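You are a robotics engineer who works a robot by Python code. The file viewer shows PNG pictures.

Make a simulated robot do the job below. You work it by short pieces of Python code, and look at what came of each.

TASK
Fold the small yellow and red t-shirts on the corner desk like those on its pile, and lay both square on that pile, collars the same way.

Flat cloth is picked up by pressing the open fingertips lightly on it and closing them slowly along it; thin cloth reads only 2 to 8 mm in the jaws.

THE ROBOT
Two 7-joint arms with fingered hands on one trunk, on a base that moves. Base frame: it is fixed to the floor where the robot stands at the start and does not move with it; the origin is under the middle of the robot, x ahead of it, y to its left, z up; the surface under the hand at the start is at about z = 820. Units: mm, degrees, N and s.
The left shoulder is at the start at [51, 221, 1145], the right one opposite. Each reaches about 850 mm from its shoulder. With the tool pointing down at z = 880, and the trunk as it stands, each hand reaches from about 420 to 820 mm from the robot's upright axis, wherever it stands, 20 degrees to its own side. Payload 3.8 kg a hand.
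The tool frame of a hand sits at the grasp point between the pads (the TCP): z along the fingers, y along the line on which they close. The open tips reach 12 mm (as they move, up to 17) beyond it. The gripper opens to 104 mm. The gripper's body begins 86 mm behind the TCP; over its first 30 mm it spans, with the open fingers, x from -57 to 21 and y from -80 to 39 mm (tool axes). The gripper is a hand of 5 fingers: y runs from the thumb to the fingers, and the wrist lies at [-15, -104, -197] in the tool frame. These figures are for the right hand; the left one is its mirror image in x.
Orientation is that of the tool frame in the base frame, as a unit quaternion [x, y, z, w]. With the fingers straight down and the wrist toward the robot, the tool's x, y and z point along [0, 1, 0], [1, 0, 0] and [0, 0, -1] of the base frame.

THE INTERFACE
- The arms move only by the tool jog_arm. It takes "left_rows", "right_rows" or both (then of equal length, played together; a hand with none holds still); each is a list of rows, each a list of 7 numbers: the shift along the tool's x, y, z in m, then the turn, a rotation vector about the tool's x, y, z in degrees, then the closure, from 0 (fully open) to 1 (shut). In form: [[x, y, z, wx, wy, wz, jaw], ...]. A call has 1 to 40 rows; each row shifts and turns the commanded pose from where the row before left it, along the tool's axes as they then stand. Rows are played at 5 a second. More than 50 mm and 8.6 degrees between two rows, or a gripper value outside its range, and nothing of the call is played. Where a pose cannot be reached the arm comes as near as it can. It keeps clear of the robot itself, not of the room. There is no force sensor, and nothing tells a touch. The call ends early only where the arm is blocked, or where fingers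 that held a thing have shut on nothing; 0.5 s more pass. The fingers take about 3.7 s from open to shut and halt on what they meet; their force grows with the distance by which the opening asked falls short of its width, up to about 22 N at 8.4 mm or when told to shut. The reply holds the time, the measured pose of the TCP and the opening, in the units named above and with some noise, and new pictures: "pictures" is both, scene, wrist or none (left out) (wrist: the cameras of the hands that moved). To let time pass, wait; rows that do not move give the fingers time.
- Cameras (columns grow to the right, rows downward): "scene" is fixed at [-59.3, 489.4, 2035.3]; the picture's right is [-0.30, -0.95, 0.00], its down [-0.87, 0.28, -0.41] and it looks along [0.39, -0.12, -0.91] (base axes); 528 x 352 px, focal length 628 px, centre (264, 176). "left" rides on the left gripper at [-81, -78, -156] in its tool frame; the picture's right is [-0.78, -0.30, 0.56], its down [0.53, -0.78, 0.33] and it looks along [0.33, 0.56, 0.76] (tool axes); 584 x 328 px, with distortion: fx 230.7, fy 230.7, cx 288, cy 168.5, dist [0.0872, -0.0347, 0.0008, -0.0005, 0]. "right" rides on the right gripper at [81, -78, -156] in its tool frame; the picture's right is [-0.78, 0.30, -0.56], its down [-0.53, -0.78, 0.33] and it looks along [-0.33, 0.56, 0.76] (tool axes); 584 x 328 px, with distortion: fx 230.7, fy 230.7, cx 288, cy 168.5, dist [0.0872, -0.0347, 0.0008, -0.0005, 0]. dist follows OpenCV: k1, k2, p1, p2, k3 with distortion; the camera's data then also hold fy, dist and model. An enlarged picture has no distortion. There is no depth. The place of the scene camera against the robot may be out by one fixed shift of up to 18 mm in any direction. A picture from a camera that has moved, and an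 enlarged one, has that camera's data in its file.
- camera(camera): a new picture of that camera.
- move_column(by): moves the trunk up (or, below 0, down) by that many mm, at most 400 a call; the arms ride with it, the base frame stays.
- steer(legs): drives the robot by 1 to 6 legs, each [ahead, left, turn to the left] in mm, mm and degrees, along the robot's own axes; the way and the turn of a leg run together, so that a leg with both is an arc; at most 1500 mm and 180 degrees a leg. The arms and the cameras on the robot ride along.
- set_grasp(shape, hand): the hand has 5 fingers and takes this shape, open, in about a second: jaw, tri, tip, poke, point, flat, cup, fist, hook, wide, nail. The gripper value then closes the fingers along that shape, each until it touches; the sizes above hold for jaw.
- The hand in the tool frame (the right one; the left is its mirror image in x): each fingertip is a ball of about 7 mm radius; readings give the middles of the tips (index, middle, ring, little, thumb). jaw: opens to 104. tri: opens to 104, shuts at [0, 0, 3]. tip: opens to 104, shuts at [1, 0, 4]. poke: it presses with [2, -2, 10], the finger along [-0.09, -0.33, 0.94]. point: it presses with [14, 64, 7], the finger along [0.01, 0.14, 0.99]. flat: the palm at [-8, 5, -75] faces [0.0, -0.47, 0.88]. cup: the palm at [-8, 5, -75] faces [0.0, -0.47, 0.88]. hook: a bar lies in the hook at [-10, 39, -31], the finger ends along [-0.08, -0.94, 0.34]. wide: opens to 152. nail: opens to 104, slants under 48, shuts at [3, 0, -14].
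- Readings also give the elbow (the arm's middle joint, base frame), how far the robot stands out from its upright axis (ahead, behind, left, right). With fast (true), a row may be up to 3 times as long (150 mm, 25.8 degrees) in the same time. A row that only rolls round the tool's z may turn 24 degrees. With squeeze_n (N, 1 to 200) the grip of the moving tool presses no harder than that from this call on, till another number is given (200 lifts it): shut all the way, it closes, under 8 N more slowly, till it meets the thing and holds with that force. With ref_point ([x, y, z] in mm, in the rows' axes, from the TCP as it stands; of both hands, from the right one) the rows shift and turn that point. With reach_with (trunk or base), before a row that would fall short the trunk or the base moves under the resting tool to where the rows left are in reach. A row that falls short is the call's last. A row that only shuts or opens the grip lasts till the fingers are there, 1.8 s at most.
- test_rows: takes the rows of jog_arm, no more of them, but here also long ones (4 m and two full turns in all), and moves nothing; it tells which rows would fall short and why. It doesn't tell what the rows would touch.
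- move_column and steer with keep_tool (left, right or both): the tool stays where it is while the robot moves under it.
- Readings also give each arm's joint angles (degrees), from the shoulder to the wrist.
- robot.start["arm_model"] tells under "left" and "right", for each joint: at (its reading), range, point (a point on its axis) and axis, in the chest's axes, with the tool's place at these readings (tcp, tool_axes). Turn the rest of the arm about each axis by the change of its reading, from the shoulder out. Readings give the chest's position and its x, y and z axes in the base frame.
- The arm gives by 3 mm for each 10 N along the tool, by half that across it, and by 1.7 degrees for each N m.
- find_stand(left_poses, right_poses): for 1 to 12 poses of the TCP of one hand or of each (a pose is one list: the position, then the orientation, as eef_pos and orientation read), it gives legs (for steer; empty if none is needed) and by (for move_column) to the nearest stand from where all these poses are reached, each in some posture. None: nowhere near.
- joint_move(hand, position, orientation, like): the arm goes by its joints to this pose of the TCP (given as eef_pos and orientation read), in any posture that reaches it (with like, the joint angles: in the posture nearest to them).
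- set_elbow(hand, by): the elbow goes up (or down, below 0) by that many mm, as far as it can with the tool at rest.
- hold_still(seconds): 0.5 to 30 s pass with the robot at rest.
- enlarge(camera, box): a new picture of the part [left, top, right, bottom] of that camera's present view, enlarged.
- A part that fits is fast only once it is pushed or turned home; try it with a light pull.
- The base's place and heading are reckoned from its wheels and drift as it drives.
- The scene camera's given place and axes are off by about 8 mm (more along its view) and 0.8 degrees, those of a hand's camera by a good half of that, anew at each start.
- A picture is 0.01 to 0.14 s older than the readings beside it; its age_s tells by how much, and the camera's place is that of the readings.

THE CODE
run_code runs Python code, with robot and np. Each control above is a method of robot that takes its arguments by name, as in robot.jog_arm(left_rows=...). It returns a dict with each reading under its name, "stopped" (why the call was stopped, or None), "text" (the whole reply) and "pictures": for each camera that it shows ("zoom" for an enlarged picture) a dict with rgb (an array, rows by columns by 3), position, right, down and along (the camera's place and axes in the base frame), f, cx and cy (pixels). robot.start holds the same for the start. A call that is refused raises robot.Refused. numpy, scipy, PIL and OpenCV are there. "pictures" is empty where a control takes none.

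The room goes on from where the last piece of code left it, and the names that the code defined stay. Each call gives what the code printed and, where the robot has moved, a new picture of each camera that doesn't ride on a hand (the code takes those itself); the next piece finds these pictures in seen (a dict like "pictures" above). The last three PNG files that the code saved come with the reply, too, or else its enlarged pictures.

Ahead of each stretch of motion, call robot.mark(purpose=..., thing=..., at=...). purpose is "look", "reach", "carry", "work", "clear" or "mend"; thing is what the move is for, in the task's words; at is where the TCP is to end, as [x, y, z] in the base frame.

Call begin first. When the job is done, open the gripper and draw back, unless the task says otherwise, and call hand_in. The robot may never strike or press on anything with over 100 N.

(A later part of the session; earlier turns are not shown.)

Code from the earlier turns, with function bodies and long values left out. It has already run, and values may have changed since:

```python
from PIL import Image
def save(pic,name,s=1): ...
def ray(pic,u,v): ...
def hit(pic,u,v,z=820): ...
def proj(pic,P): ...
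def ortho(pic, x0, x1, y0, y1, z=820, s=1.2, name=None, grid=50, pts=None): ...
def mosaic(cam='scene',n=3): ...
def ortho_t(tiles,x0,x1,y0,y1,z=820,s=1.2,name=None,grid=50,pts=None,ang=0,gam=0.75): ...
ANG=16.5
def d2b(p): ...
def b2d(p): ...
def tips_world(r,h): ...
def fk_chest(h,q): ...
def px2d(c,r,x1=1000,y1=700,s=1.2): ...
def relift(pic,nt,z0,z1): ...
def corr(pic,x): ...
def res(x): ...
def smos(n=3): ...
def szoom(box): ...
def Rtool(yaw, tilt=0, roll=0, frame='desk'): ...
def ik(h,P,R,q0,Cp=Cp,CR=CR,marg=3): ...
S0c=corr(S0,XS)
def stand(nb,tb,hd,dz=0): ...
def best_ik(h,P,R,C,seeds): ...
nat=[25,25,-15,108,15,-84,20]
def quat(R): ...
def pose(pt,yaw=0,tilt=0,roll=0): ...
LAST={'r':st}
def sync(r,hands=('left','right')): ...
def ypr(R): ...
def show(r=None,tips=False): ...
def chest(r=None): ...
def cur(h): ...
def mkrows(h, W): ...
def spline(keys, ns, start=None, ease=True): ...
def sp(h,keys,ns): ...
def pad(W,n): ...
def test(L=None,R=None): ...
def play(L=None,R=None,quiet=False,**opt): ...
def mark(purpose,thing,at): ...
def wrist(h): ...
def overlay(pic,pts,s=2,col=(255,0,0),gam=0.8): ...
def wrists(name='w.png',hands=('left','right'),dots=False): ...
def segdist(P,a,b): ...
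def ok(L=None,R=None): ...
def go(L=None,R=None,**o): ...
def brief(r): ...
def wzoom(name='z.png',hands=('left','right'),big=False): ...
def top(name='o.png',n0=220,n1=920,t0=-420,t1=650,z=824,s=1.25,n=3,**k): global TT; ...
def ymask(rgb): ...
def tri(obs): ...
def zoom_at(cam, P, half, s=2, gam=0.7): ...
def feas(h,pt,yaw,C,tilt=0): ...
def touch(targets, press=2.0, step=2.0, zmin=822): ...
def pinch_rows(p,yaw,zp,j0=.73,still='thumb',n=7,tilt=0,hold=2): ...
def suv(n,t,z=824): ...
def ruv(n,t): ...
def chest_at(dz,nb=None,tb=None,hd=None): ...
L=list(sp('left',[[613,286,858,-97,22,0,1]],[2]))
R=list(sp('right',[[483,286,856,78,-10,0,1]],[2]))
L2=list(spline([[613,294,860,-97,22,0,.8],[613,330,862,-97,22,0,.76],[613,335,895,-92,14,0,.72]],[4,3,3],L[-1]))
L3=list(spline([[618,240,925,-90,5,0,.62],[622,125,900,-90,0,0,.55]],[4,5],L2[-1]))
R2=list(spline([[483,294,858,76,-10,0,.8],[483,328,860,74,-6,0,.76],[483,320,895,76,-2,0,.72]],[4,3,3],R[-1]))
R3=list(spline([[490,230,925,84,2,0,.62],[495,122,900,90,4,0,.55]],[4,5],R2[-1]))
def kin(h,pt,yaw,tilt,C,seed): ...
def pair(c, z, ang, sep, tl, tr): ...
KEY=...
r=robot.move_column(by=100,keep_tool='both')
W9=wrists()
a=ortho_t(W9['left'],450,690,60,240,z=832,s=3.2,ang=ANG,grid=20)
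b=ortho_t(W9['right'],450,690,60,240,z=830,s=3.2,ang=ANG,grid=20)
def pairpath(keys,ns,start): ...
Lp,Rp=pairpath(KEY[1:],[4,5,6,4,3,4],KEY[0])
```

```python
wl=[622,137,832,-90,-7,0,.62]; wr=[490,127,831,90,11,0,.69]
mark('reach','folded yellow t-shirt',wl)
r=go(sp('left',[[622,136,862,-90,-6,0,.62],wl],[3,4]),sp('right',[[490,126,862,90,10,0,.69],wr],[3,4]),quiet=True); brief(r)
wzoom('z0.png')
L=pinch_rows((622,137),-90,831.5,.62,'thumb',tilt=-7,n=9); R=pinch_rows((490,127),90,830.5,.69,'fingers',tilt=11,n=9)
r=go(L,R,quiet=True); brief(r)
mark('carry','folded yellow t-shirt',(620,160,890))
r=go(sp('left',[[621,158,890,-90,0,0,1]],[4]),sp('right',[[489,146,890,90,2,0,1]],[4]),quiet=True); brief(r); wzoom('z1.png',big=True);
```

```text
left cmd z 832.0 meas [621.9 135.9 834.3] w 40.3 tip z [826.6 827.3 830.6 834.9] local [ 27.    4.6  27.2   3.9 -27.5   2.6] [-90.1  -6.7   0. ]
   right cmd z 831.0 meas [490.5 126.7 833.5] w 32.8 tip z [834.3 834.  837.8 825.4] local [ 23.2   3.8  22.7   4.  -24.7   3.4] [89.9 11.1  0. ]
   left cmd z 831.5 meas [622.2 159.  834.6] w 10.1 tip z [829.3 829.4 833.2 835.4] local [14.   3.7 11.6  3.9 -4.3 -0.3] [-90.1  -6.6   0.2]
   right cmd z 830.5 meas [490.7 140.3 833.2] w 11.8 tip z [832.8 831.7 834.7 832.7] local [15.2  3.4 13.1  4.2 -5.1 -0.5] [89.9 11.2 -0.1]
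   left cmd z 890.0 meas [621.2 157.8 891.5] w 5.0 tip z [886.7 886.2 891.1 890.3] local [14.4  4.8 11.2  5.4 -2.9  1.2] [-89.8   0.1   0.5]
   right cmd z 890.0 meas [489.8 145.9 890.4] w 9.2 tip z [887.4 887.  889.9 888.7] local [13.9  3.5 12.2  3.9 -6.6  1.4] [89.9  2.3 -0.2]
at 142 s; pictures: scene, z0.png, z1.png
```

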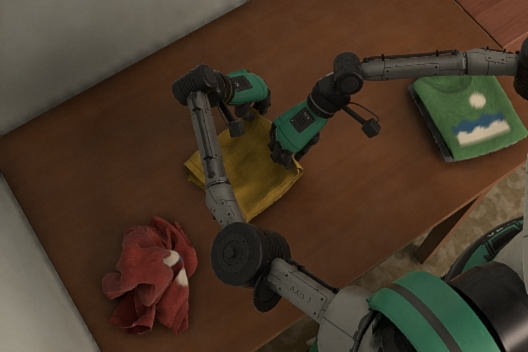

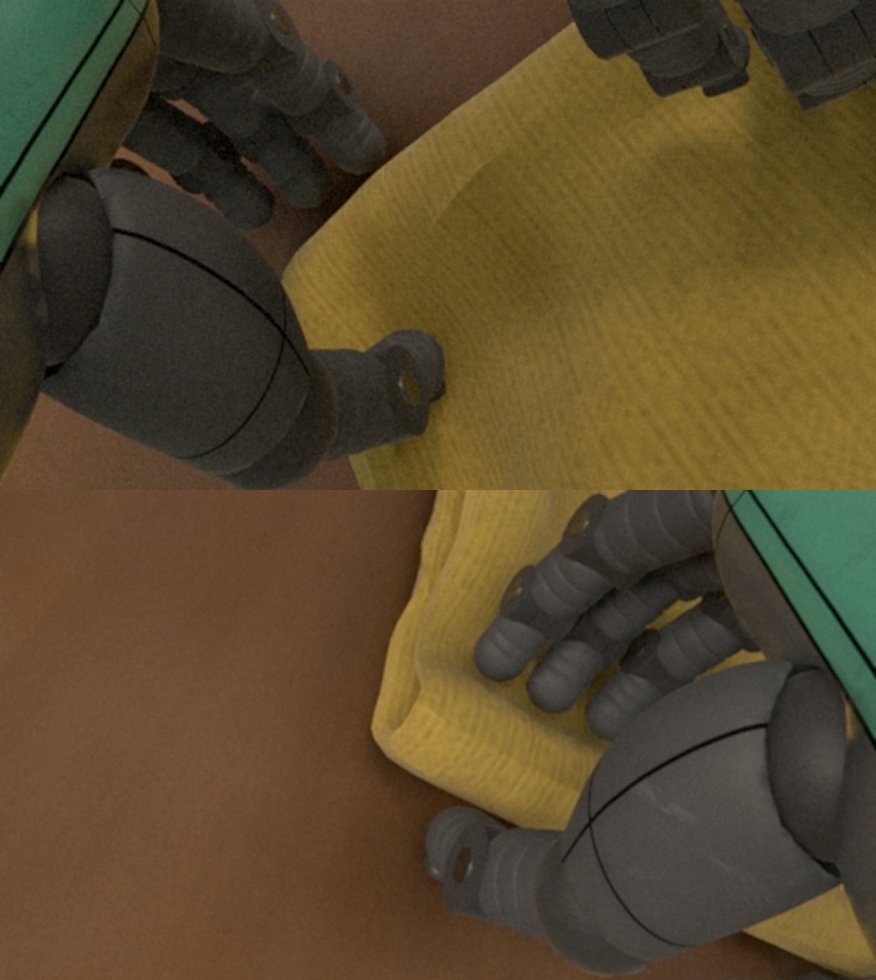

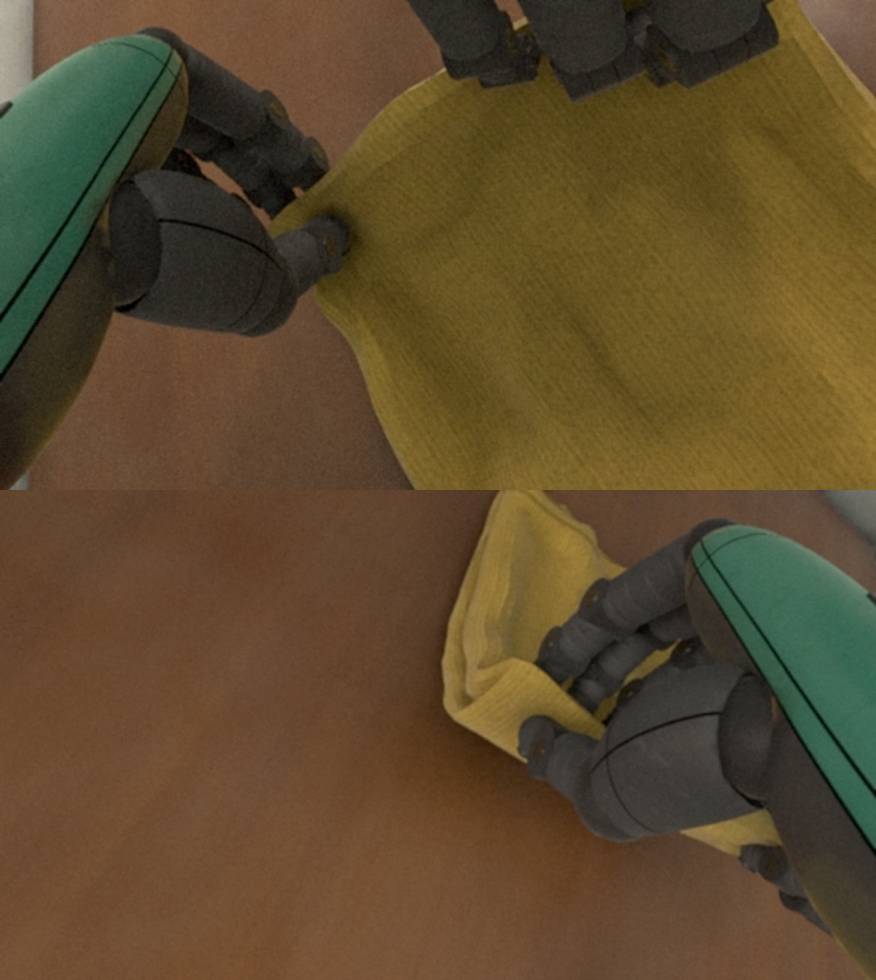

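```python
show()
def pair(c,z,ang,sep,tl,tr,off=0):
    lft=np.array([-np.sin(np.radians(ang)),np.cos(np.radians(ang))])
    return [*(np.array(c)+lft*sep/2),z,ang+off,tl,0,1],[*(np.array(c)-lft*sep/2),z,ang+180+off,tr,0,1]
K0=((555,152),890,-84.8,132.5,0,2,-5.2)
KS=[((550,165),1000,-82,133,6,-8,-5),((515,60),1085,-62,133,12,-22,-5),((495,-130),1098,-32,133,15,-36,-5),((518,-270),1095,-11.5,133,15,-40,-5)]
Lp,Rp=pairpath(KS,[4,6,7,6],K0)
mark('carry','folded yellow t-shirt',Lp[-1])
r=go(Lp,Rp)
wrists(); z=szoom([340,0,528,190]); Image.fromarray(overlay(z,None,s=2,gam=.7)).save('a.png')
```

```text
t 141.6 stopped: None
left [621.2 157.8 891.5] ypr [-89.8   0.1   0.5] w 5.0 cmd-meas [-0.2  0.2 -1.5] q [65, 24, -55, 50, 91, -76, -74] elb [ 320.  357. 1112.]
right [489.8 145.9 890.4] ypr [89.9  2.3 -0.2] w 9.2 cmd-meas [-0.8  0.1 -0.4] q [73, 15, -86, 76, 96, -52, -42] elb [ 308. -228. 1129.]
t 146.9 stopped: None
left [ 531.  -205.5 1097.3] ypr [-16.2  15.4  -0.2] w 2.5 cmd-meas [ 0.2  0.6 -2.3] q [88, -12, -78, 73, 32, -81, 70] elb [ 337.  173. 1206.]
right [ 503.8 -335.3 1094.6] ypr [163.7 -40.    0.4] w 5.3 cmd-meas [0.9 0.1 0.4] q [98, 67, -82, 98, 91, -100, -136] elb [ 166. -430. 1244.]
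at 148 s; pictures: scene, w.png, a.png
```

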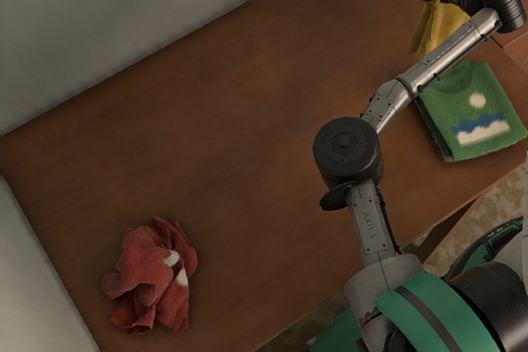

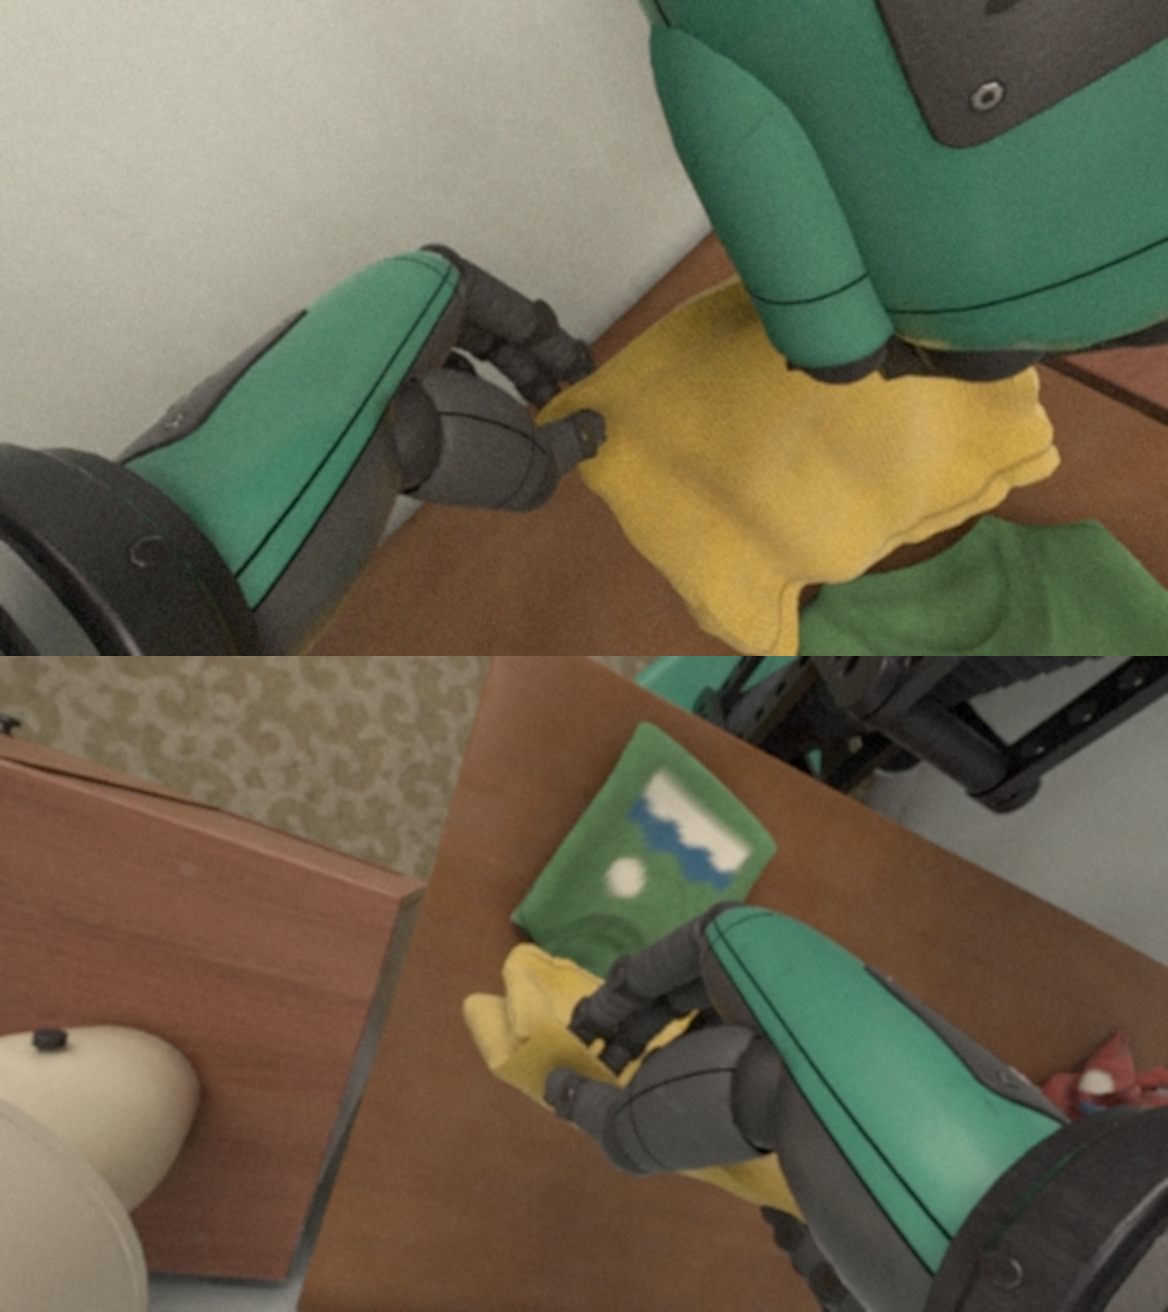

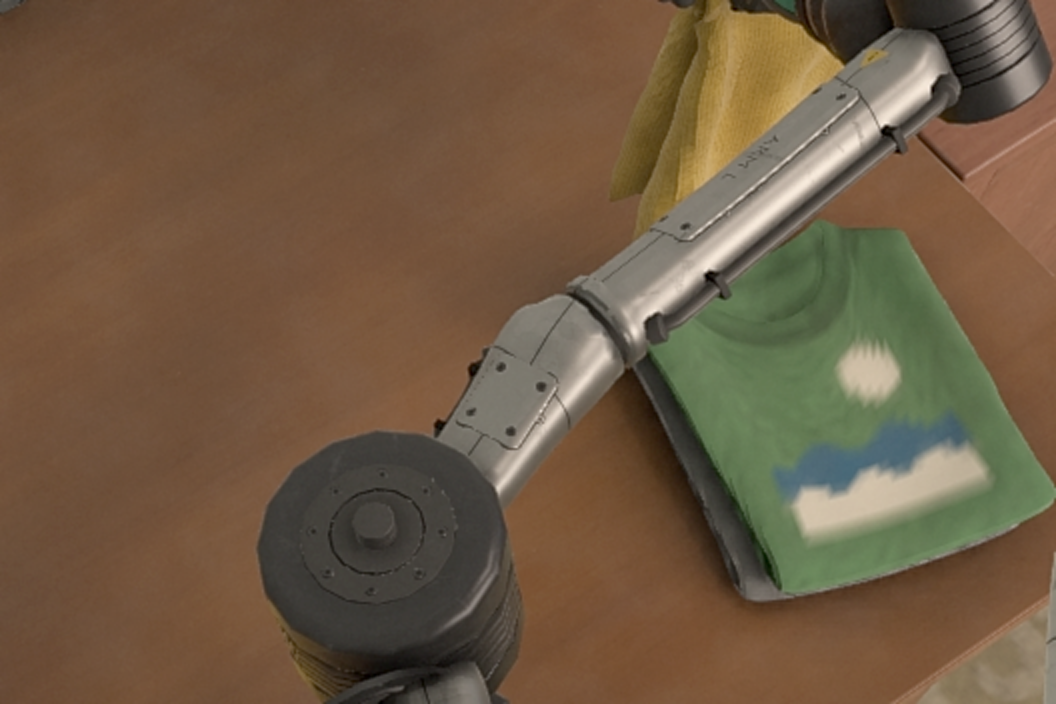

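```python
KS2=[((505,-268),1062,-11.5,133,15,-40,-5),((402,-247),976,-11.5,133,15,-35,-5),((335,-233),908,-11.5,133,16,-28,-4),((308,-227),876,-11.5,133,18,-25,-3)]
Lp,Rp=pairpath(KS2,[2,6,4,3],KS[-1])
mark('carry','folded yellow t-shirt',Lp[-1])
r=go(Lp,Rp)
W10=wrists(); TT=smos(3); ortho_t(TT,240,600,-420,-60,z=868,s=2.8,ang=ANG,grid=20,name='o.png',pts=[(324,-140),(283,-310),(510,-183),(464,-355),(521,-222),(497,-319)]);
```

```text
t 151.1 stopped: None
left [ 321.2 -163.5  880.2] ypr [-14.4  18.5  -0.5] w 2.5 cmd-meas [ 0.1  1.6 -4.2] q [44, -5, -95, 100, -14, -96, 85] elb [ 247.  212. 1010.]
right [ 295.3 -291.9  877.2] ypr [165.6 -25.6   0.2] w 5.0 cmd-meas [-0.5 -0.3 -1.2] q [75, 89, -97, 130, 82, -78, -127] elb [  57. -458. 1215.]
at 151 s; pictures: scene, w.png, o.png
```

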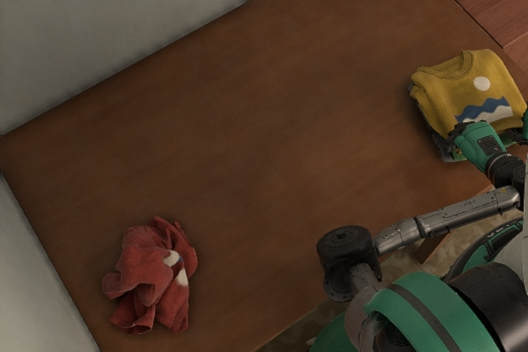

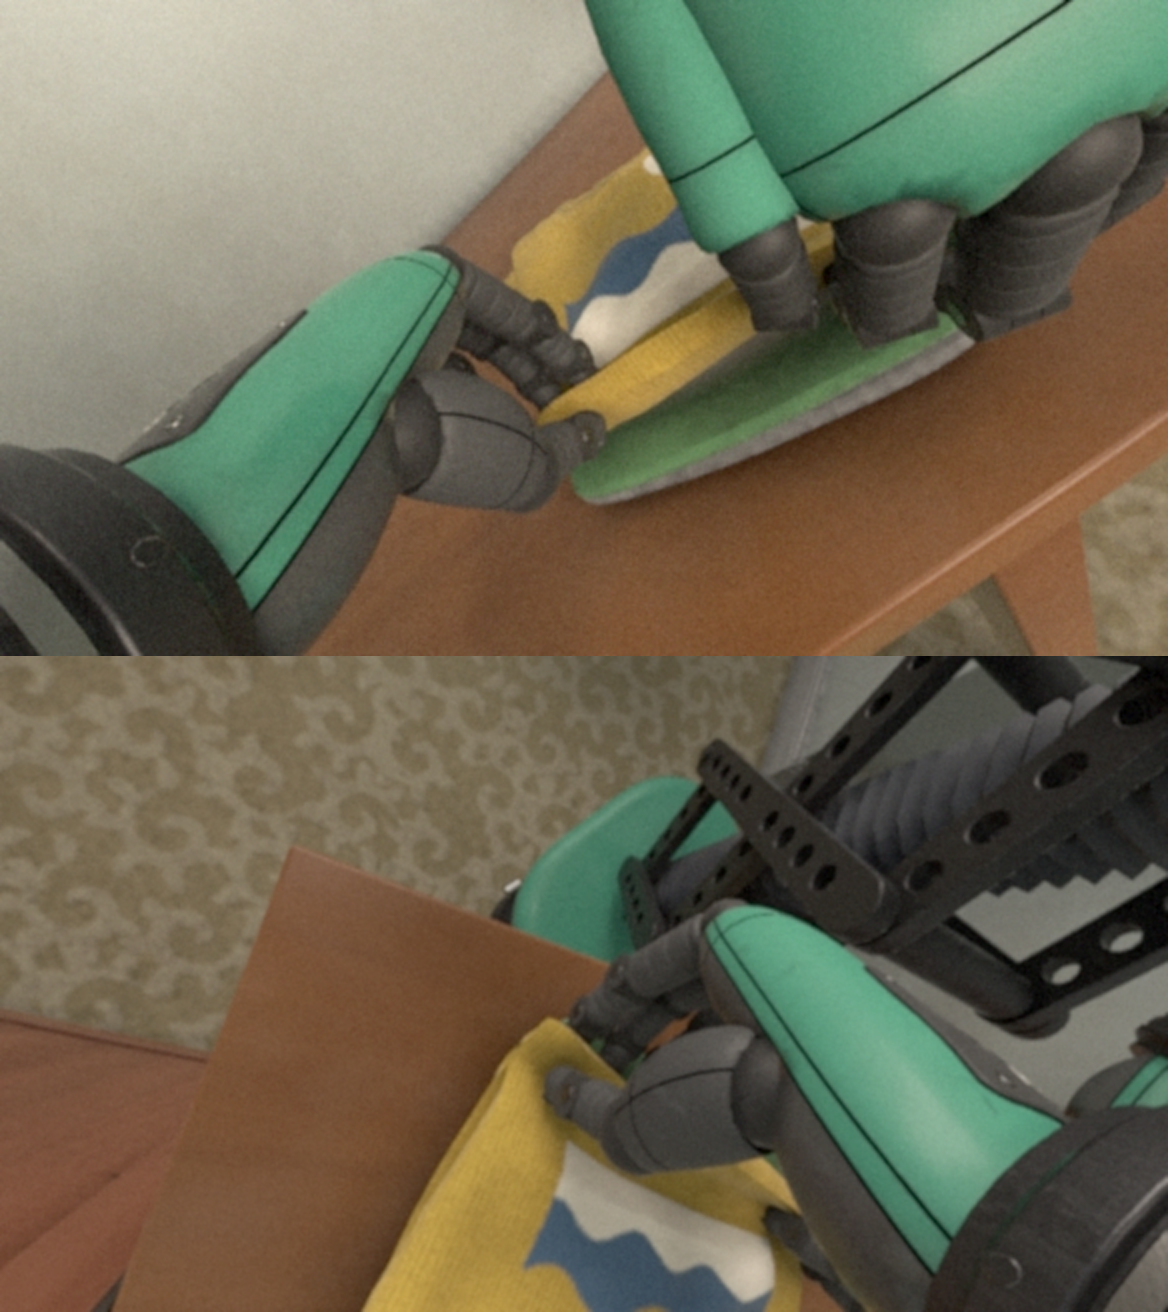

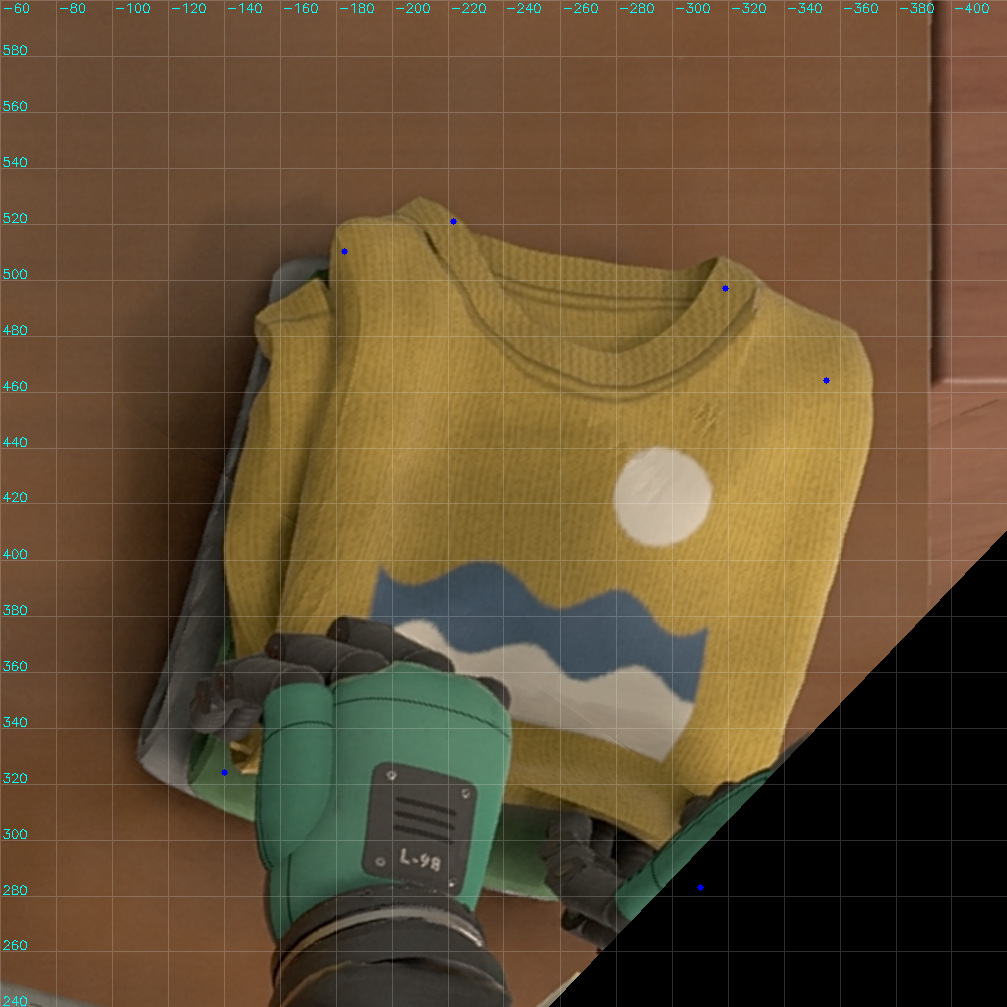

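```python
K3=((299,-225),871,-11.5,133,18,-25,-3)
Lp,Rp=pairpath([K3],[3],KS2[-1])
mark('carry','folded yellow t-shirt',Lp[-1]); go(Lp,Rp,quiet=True)
l0,r0=np.array(Lp[-1]),np.array(Rp[-1]); u=np.array([np.cos(np.radians(-13)),np.sin(np.radians(-13)),0,0,0,0,0]); up=np.array([0,0,1.,0,0,0,0]); jw=np.array([0,0,0,0,0,0,1.]); tl=np.array([0,0,0,0,1.,0,0]); yw=np.array([0,0,0,1.,0,0,0])
L=sp('left',[l0-4*u+1*up-.24*jw,l0-24*u+10*up-.28*jw-6*tl,l0-22*u+50*up-.28*jw-14*tl],[4,3,3])
R=sp('right',[r0-4*u+2*up-.24*jw,r0-24*u+12*up-.28*jw,r0-22*u+55*up-.28*jw-5*yw],[4,3,3])
mark('clear','folded yellow t-shirt',L[-1])
r=go(L,R)
W10=wrists(); TT=smos(3); ortho_t(TT,240,600,-420,-60,z=872,s=2.8,ang=ANG,grid=20,name='o.png',pts=[(324,-140),(283,-310),(510,-183),(464,-355),(521,-222),(497,-319)]);
```

```text
t 155.5 stopped: None
left [ 291.3 -155.4  922.3] ypr [-14.5   4.4  -0.2] w 29.7 cmd-meas [-0.5  0.6 -1.3] q [42, -8, -84, 106, -3, -106, 75] elb [ 238.  197. 1007.]
right [ 263.2 -285.   926.1] ypr [160.4 -25.1   0. ] w 28.6 cmd-meas [ 1.1 -0.2 -0.1] q [78, 97, -92, 139, 88, -83, -122] elb [  17. -459. 1230.]
at 156 s; pictures: scene, w.png, o.png
```

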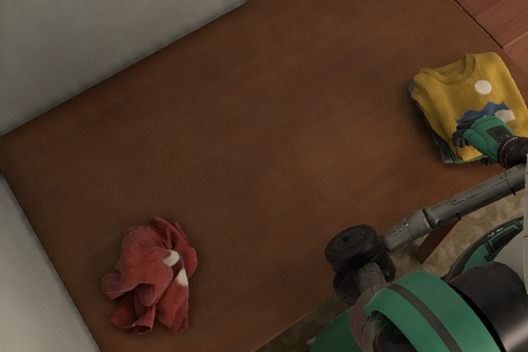

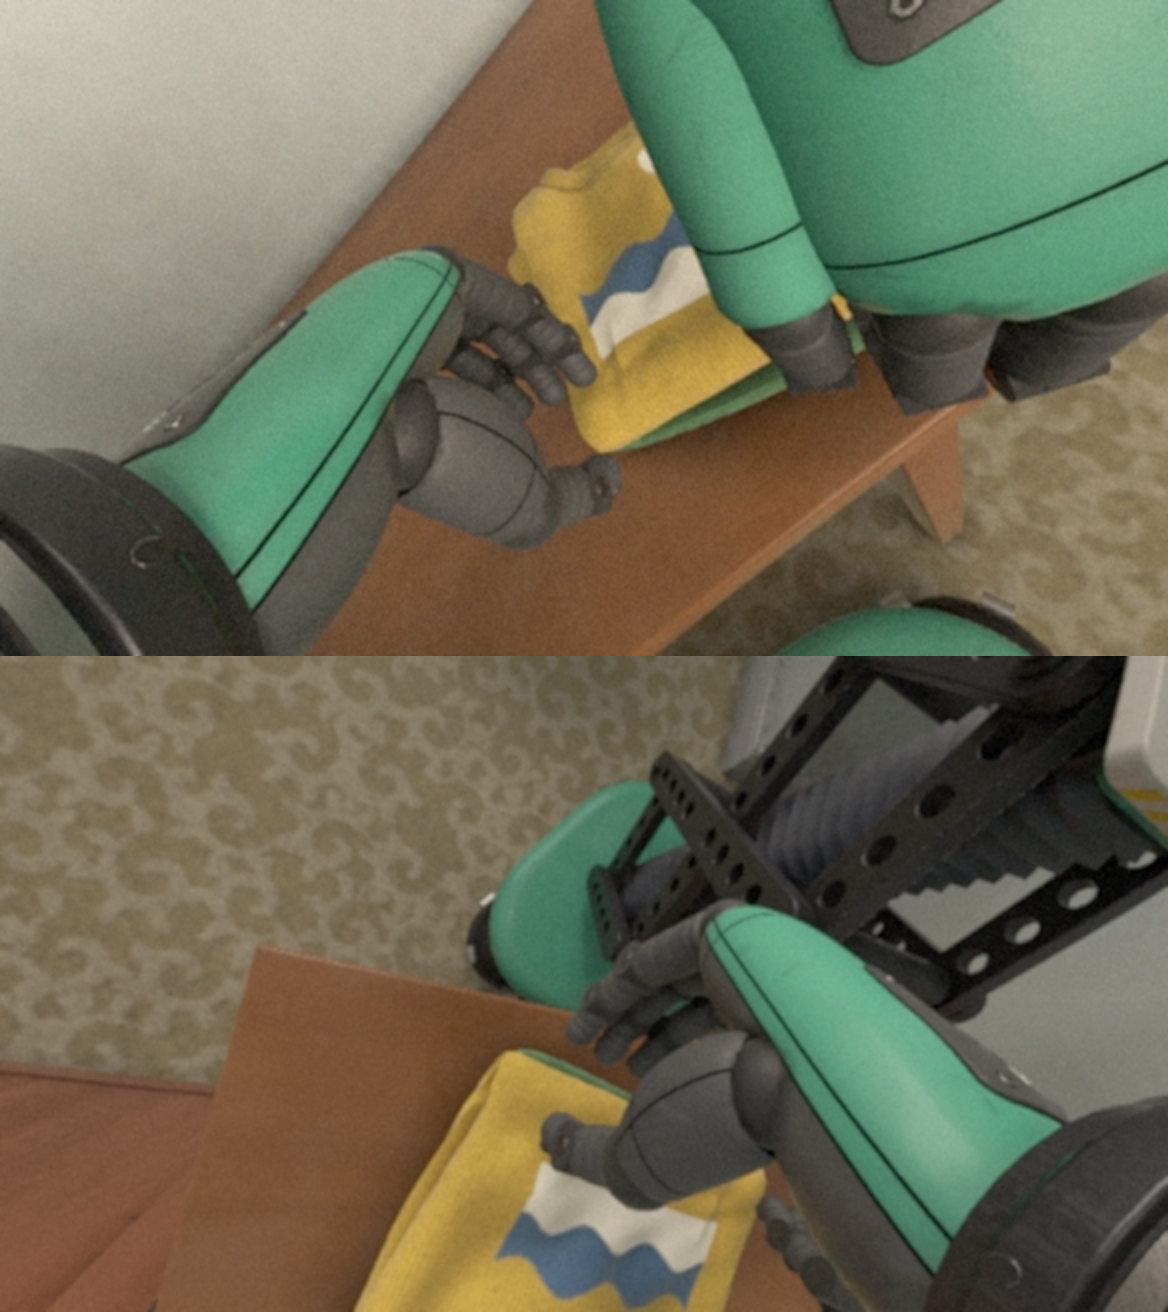

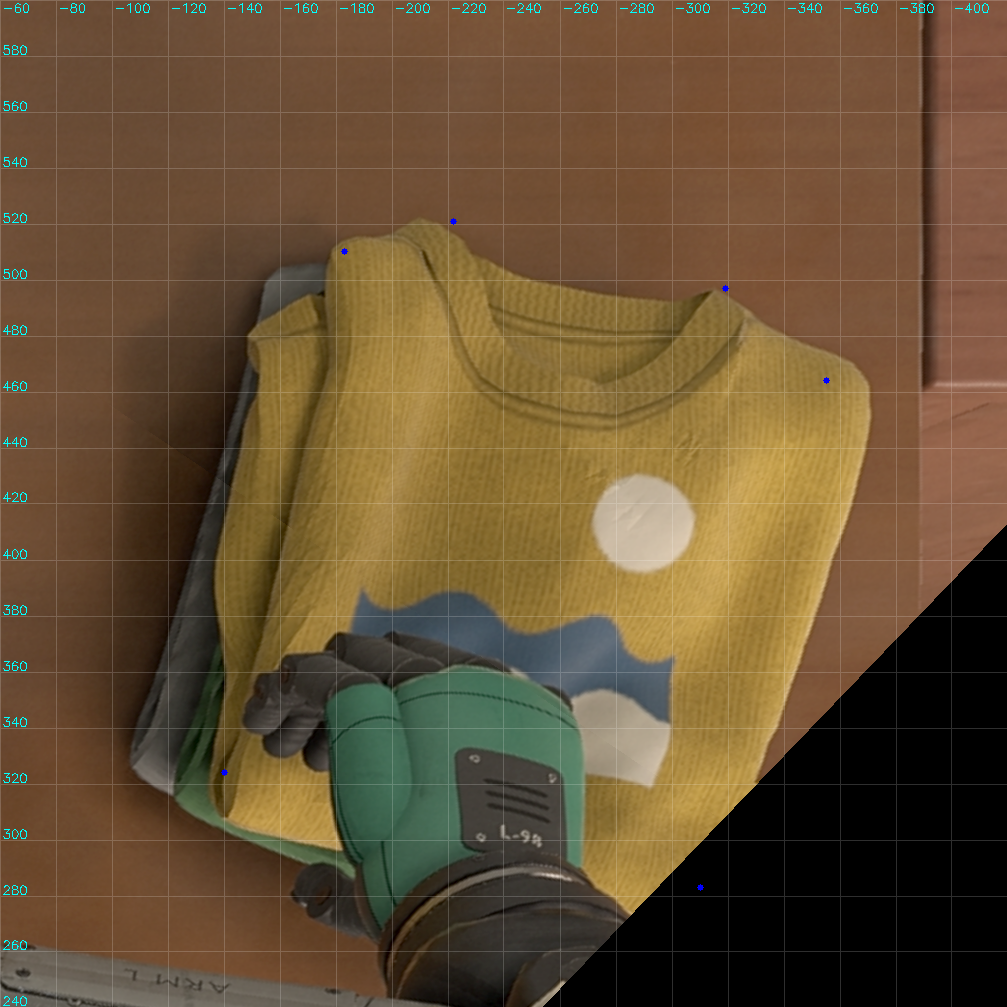

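```python
zs=szoom([92,208,212,342]); 
TR_=[szoom(b) for b in([90,205,156,249],[145,205,211,249],[90,240,156,284],[145,240,211,284],[90,275,156,319],[145,275,211,319],[90,305,156,349],[145,305,211,349])]
ortho_t(TR_,325,610,370,630,z=850,s=4.2,ang=ANG,grid=20,name='a.png',gam=.6);
```

```text
at 156 s; pictures: a.png
```

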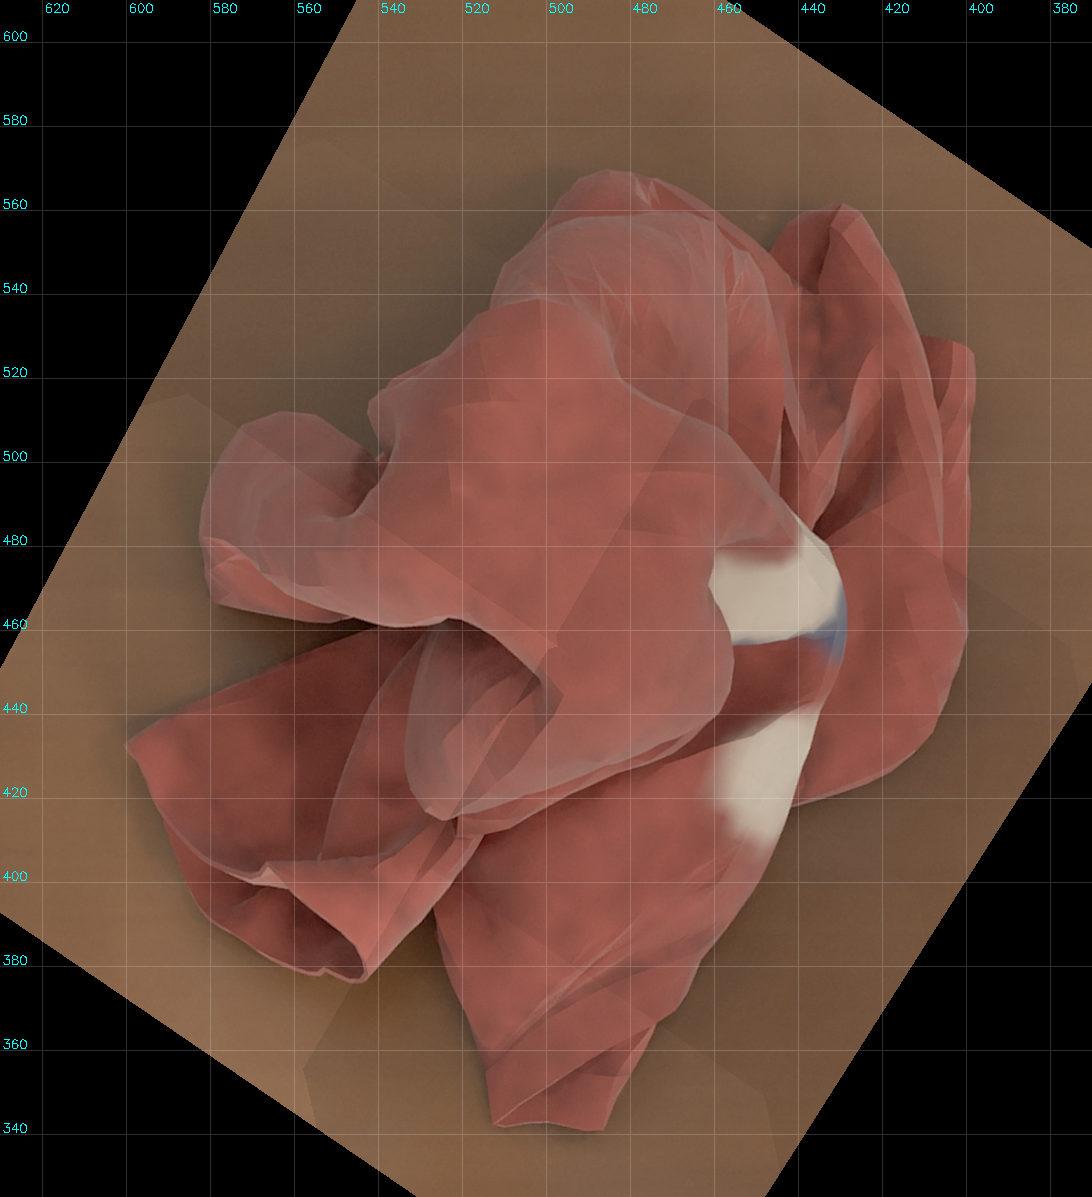

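```python
L=sp('left',[[345,-60,985,-14,2,0,.7],[400,200,1010,-6,0,0,.64],[375,440,985,5,0,0,.6]],[4,7,7])
R=sp('right',[[310,-290,990,140,-20,0,.7],[400,-230,1050,95,-8,0,.6],[430,-150,1060,55,0,0,.5]],[4,7,7])
mark('reach','red t-shirt collar',L[-1])
r=go(L,R); print(r['stands out'])
zl,a=zoom_at('left',(440,495,850),130,gam=.6); Image.fromarray(a).save('a.png'); wrists(hands=('left',));
```

```text
left hand would fall short: row 10, 11, 12, 13, 14, 15, 16, 17, 18 (row 10: joint 4 at its end (1 is at the shoulder); short by 9.0 mm and 0.0 degrees; another posture of the arm reaches the last pose; with reach_with the robot looks for a place from which the rows are in reach)
Traceback (most recent call last):
  File "code63", line 5, in <module>
    r=go(L,R); print(r['stands out'])
  File "code13", line 17, in go
    if not ok(L,R): raise RuntimeError('not played')
                    ^^^^^^^^^^^^^^^^^^^^^^^^^^^^^^^^
RuntimeError: not played
at 156 s; pictures: scene
```

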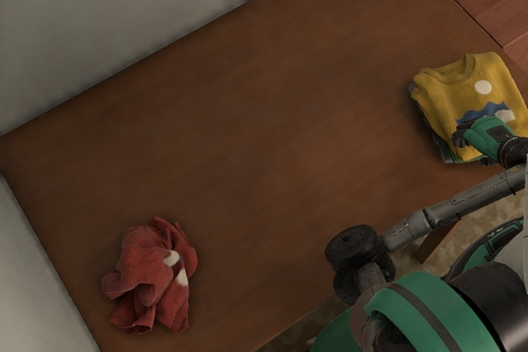

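```python
L=sp('left',[[370,-60,985,-14,2,0,.7],[470,200,1000,-10,0,0,.64],[400,470,965,-8,0,0,.6]],[4,7,8])
R=sp('right',[[310,-290,990,140,-20,0,.7],[400,-230,1050,95,-8,0,.6],[430,-150,1060,55,0,0,.5]],[4,7,8])
mark('reach','red t-shirt collar',L[-1])
r=go(L,R); print(r['stands out'])
zl,a=zoom_at('left',(420,495,850),130,gam=.6); Image.fromarray(a).save('a.png'); wrists(hands=('left',));
```

```text
t 160.6 stopped: None
left [398.9 470.3 964.4] ypr [-8.   0.2 -0.3] w 40.9 cmd-meas [ 1.1 -0.3  0.6] q [36, 120, -61, 127, 85, -20, 18] elb [  25.  545. 1341.]
right [ 429.4 -149.6 1061.3] ypr [54.9  0.2 -0.2] w 51.0 cmd-meas [ 0.6 -0.4 -1.3] q [92, 76, -83, 123, 100, -58, -13] elb [ 123. -447. 1231.]
[490.0, 350.0, 550.0, 570.0]
at 161 s; pictures: scene, a.png, w.png
```

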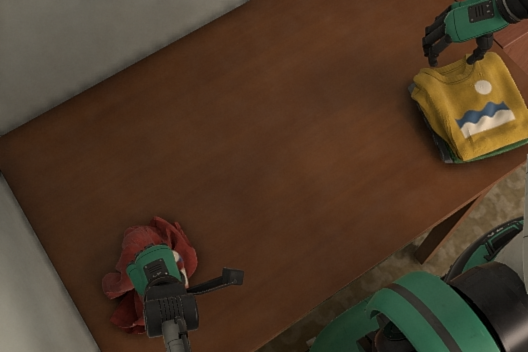

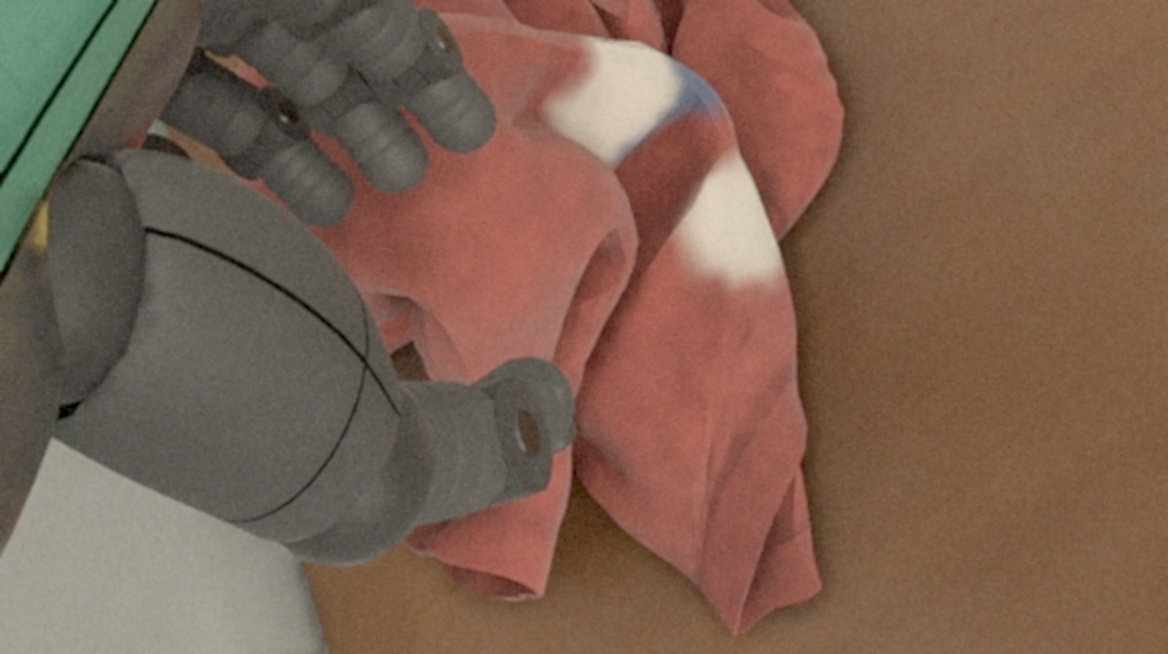

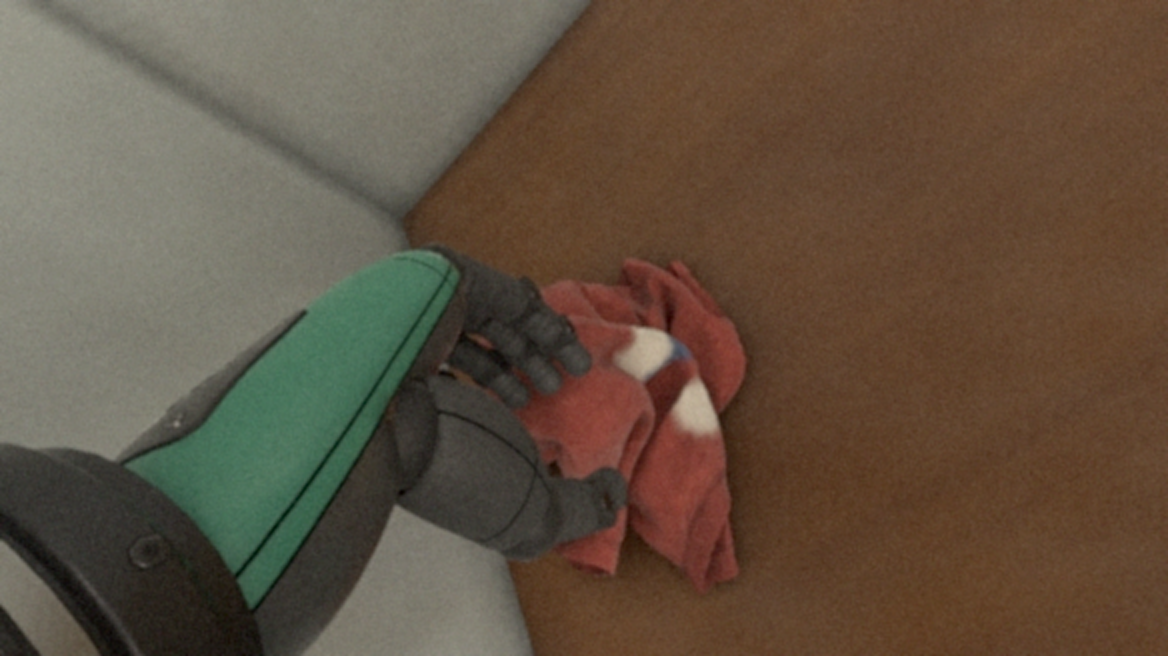

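```python
def suv(n,t,z=824): return proj(S0c,d2b([n,t,z]))
for nm,uv,nt in(('tip',(738,633),(342,512.5)),('back corner',(820,590),(341,486.5)),('band/shoulder',(697,587),(356,514)),('band end',(803,458),(366,474)),('cuff',(543,595),(377,543))):
    print(nm,tri([(zl,(uv[0]/2,uv[1]/2)),(S0c,suv(*nt,850))]))
ortho_t(zl,320,470,420,580,z=835,s=5,ang=ANG,grid=20,name='a.png',gam=.6);
mark('reach','red t-shirt collar',(355,505,880))
r=robot.steer(legs=[[0,-35,0]],keep_tool='left'); sync(r); show(r); print(r['robot x, y, heading'],r['stands out'])
```

```text
tip (array([346.39180143, 512.4176225 , 818.09402284]), [2.3, 2.3])
back corner (array([344.04625658, 485.5886565 , 824.52876383]), [2.3, 2.3])
band/shoulder (array([359.67390042, 514.10324498, 823.49167529]), [2.2, 2.2])
band end (array([373.07008412, 473.1819169 , 812.1142905 ]), [1.6, 1.6])
cuff (array([374.22036282, 542.8864068 , 849.8820998 ]), [2.8, 2.8])
t 162.2 stopped: None
left [399.5 471.  963.8] ypr [-8.   0.2 -0.3] w 40.9 cmd-meas [0. 0. 0.] q [39, 119, -65, 121, 99, -20, 0] elb [  17.  512. 1335.]
right [ 427.5 -183.5 1061.5] ypr [54.9  0.  -0.2] w 51.0 cmd-meas [0. 0. 0.] q [92, 76, -83, 123, 100, -58, -13] elb [ 122. -481. 1231.]
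[14.0, 26.4, 13.6] [490.0, 350.0, 550.0, 560.0]
at 162 s; pictures: scene, a.png
```

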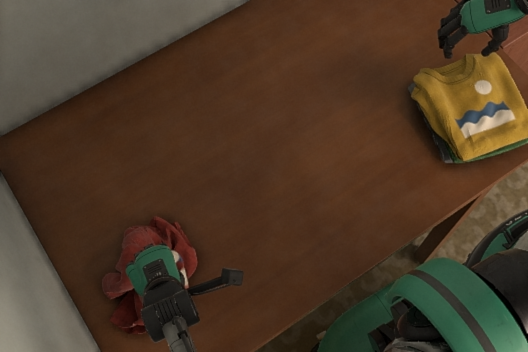

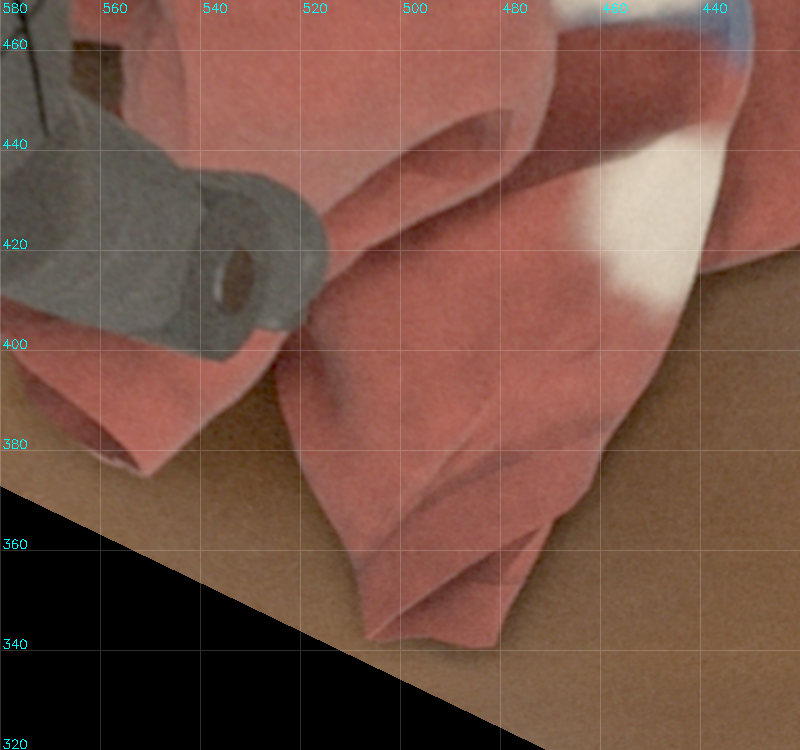

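```python
wl=[383,549,832,8,3,0,.67]
mark('reach','red t-shirt sleeve',wl)
r=go(sp('left',[[378,535,925,4,2,0,.66],[380,549,885,8,3,0,.67]],[4,3])); print(r['stands out'])
zl,a=zoom_at('left',(390,545,845),100,gam=.6); Image.fromarray(overlay(zl,tips_world(r,'left')-[0,0,40],gam=.6)).save('a.png')
ortho_t(zl,320,470,460,620,z=845,s=5,ang=ANG,grid=20,name='b.png',gam=.6);
```

```text
t 163.9 stopped: None
left [380.4 548.4 885.5] ypr [8.1 2.8 0. ] w 35.0 cmd-meas [-0.4  0.6 -0.5] q [48, 113, -85, 112, 58, -11, 42] elb [  18.  525. 1294.]
right [ 427.4 -184.1 1061.4] ypr [54.9  0.  -0.2] w 51.0 cmd-meas [0.1 0.6 0.1] q [92, 76, -83, 123, 100, -58, -13] elb [ 122. -481. 1231.]
[490.0, 350.0, 620.0, 560.0]
at 164 s; pictures: scene, a.png, b.png
```

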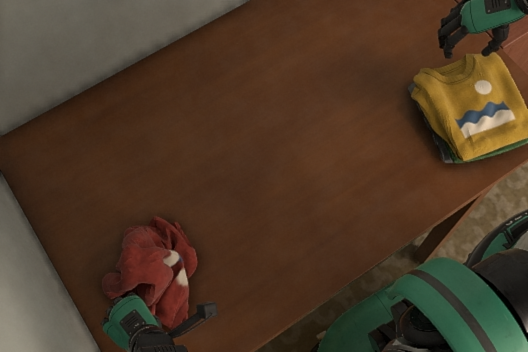

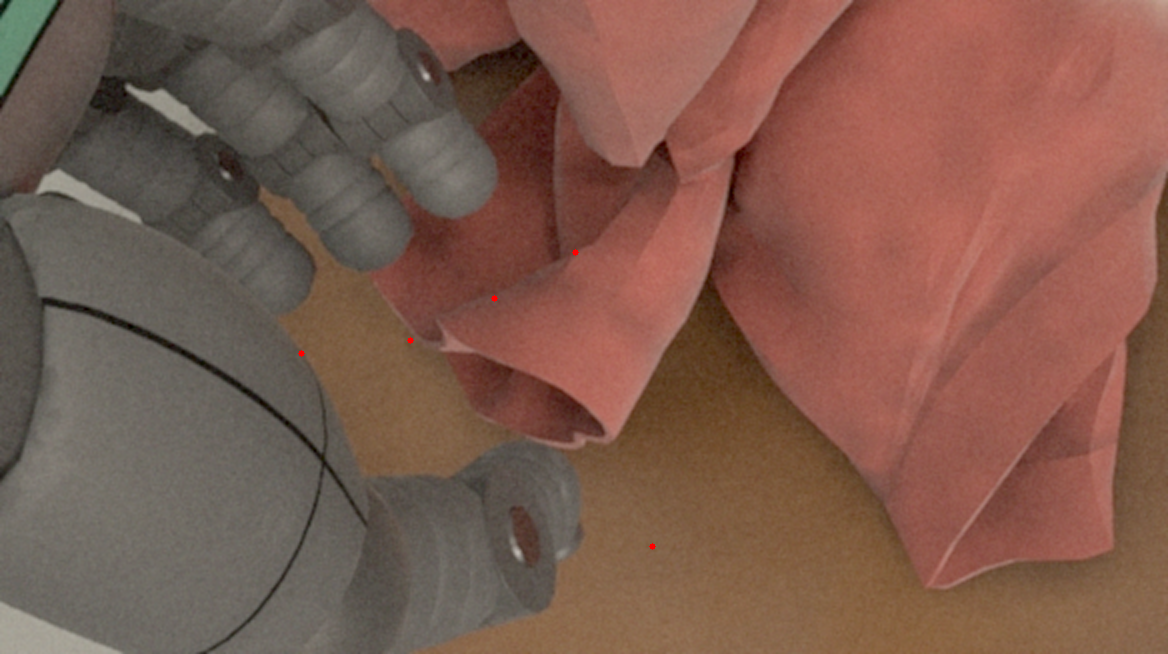

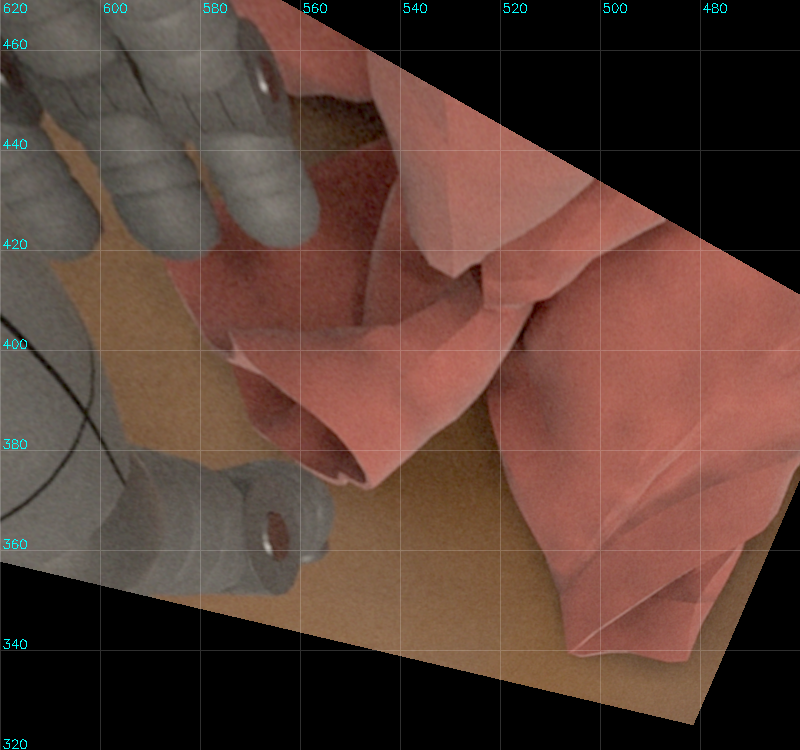

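```python
wl=[386,547,834,8,3,0,.66]
r=go(sp('left',[wl],[3]),quiet=True); brief(r)
L=pinch_rows((386,547),8,834,.66,'none',tilt=3,n=7)
L+=list(spline([[388,535,900,5,3,0,1]],[4],L[-1]))
mark('work','red t-shirt',L[-1])
r=go(L); wzoom('z1.png',hands=('left',),big=True);
```

```text
left cmd z 834.0 meas [386.4 545.8 834.3] w 35.6 tip z [831.  831.6 834.6 830.2] local [ 24.8   4.5  25.2   3.9 -25.8   2.9] [7.8 2.7 0.1]
   right cmd z 1061.5 meas [ 427.4 -184.2 1061.4] w 51.0 tip z [1058.  1057.3 1061.4 1059.1] local [ 33.4   3.5  33.4   4.2 -33.8   2.2] [54.9  0.2 -0.2]
t 168.4 stopped: None
left [389.  533.9 900.7] ypr [4.9 3.1 0.2] w 5.3 cmd-meas [-1.   1.1 -0.7] q [41, 114, -78, 114, 64, -10, 37] elb [  25.  521. 1308.]
right [ 427.3 -184.4 1061.3] ypr [54.9  0.2 -0.2] w 51.0 cmd-meas [0.2 0.9 0.2] q [92, 76, -83, 123, 100, -58, -13] elb [ 122. -481. 1231.]
at 168 s; pictures: scene, z1.png
```

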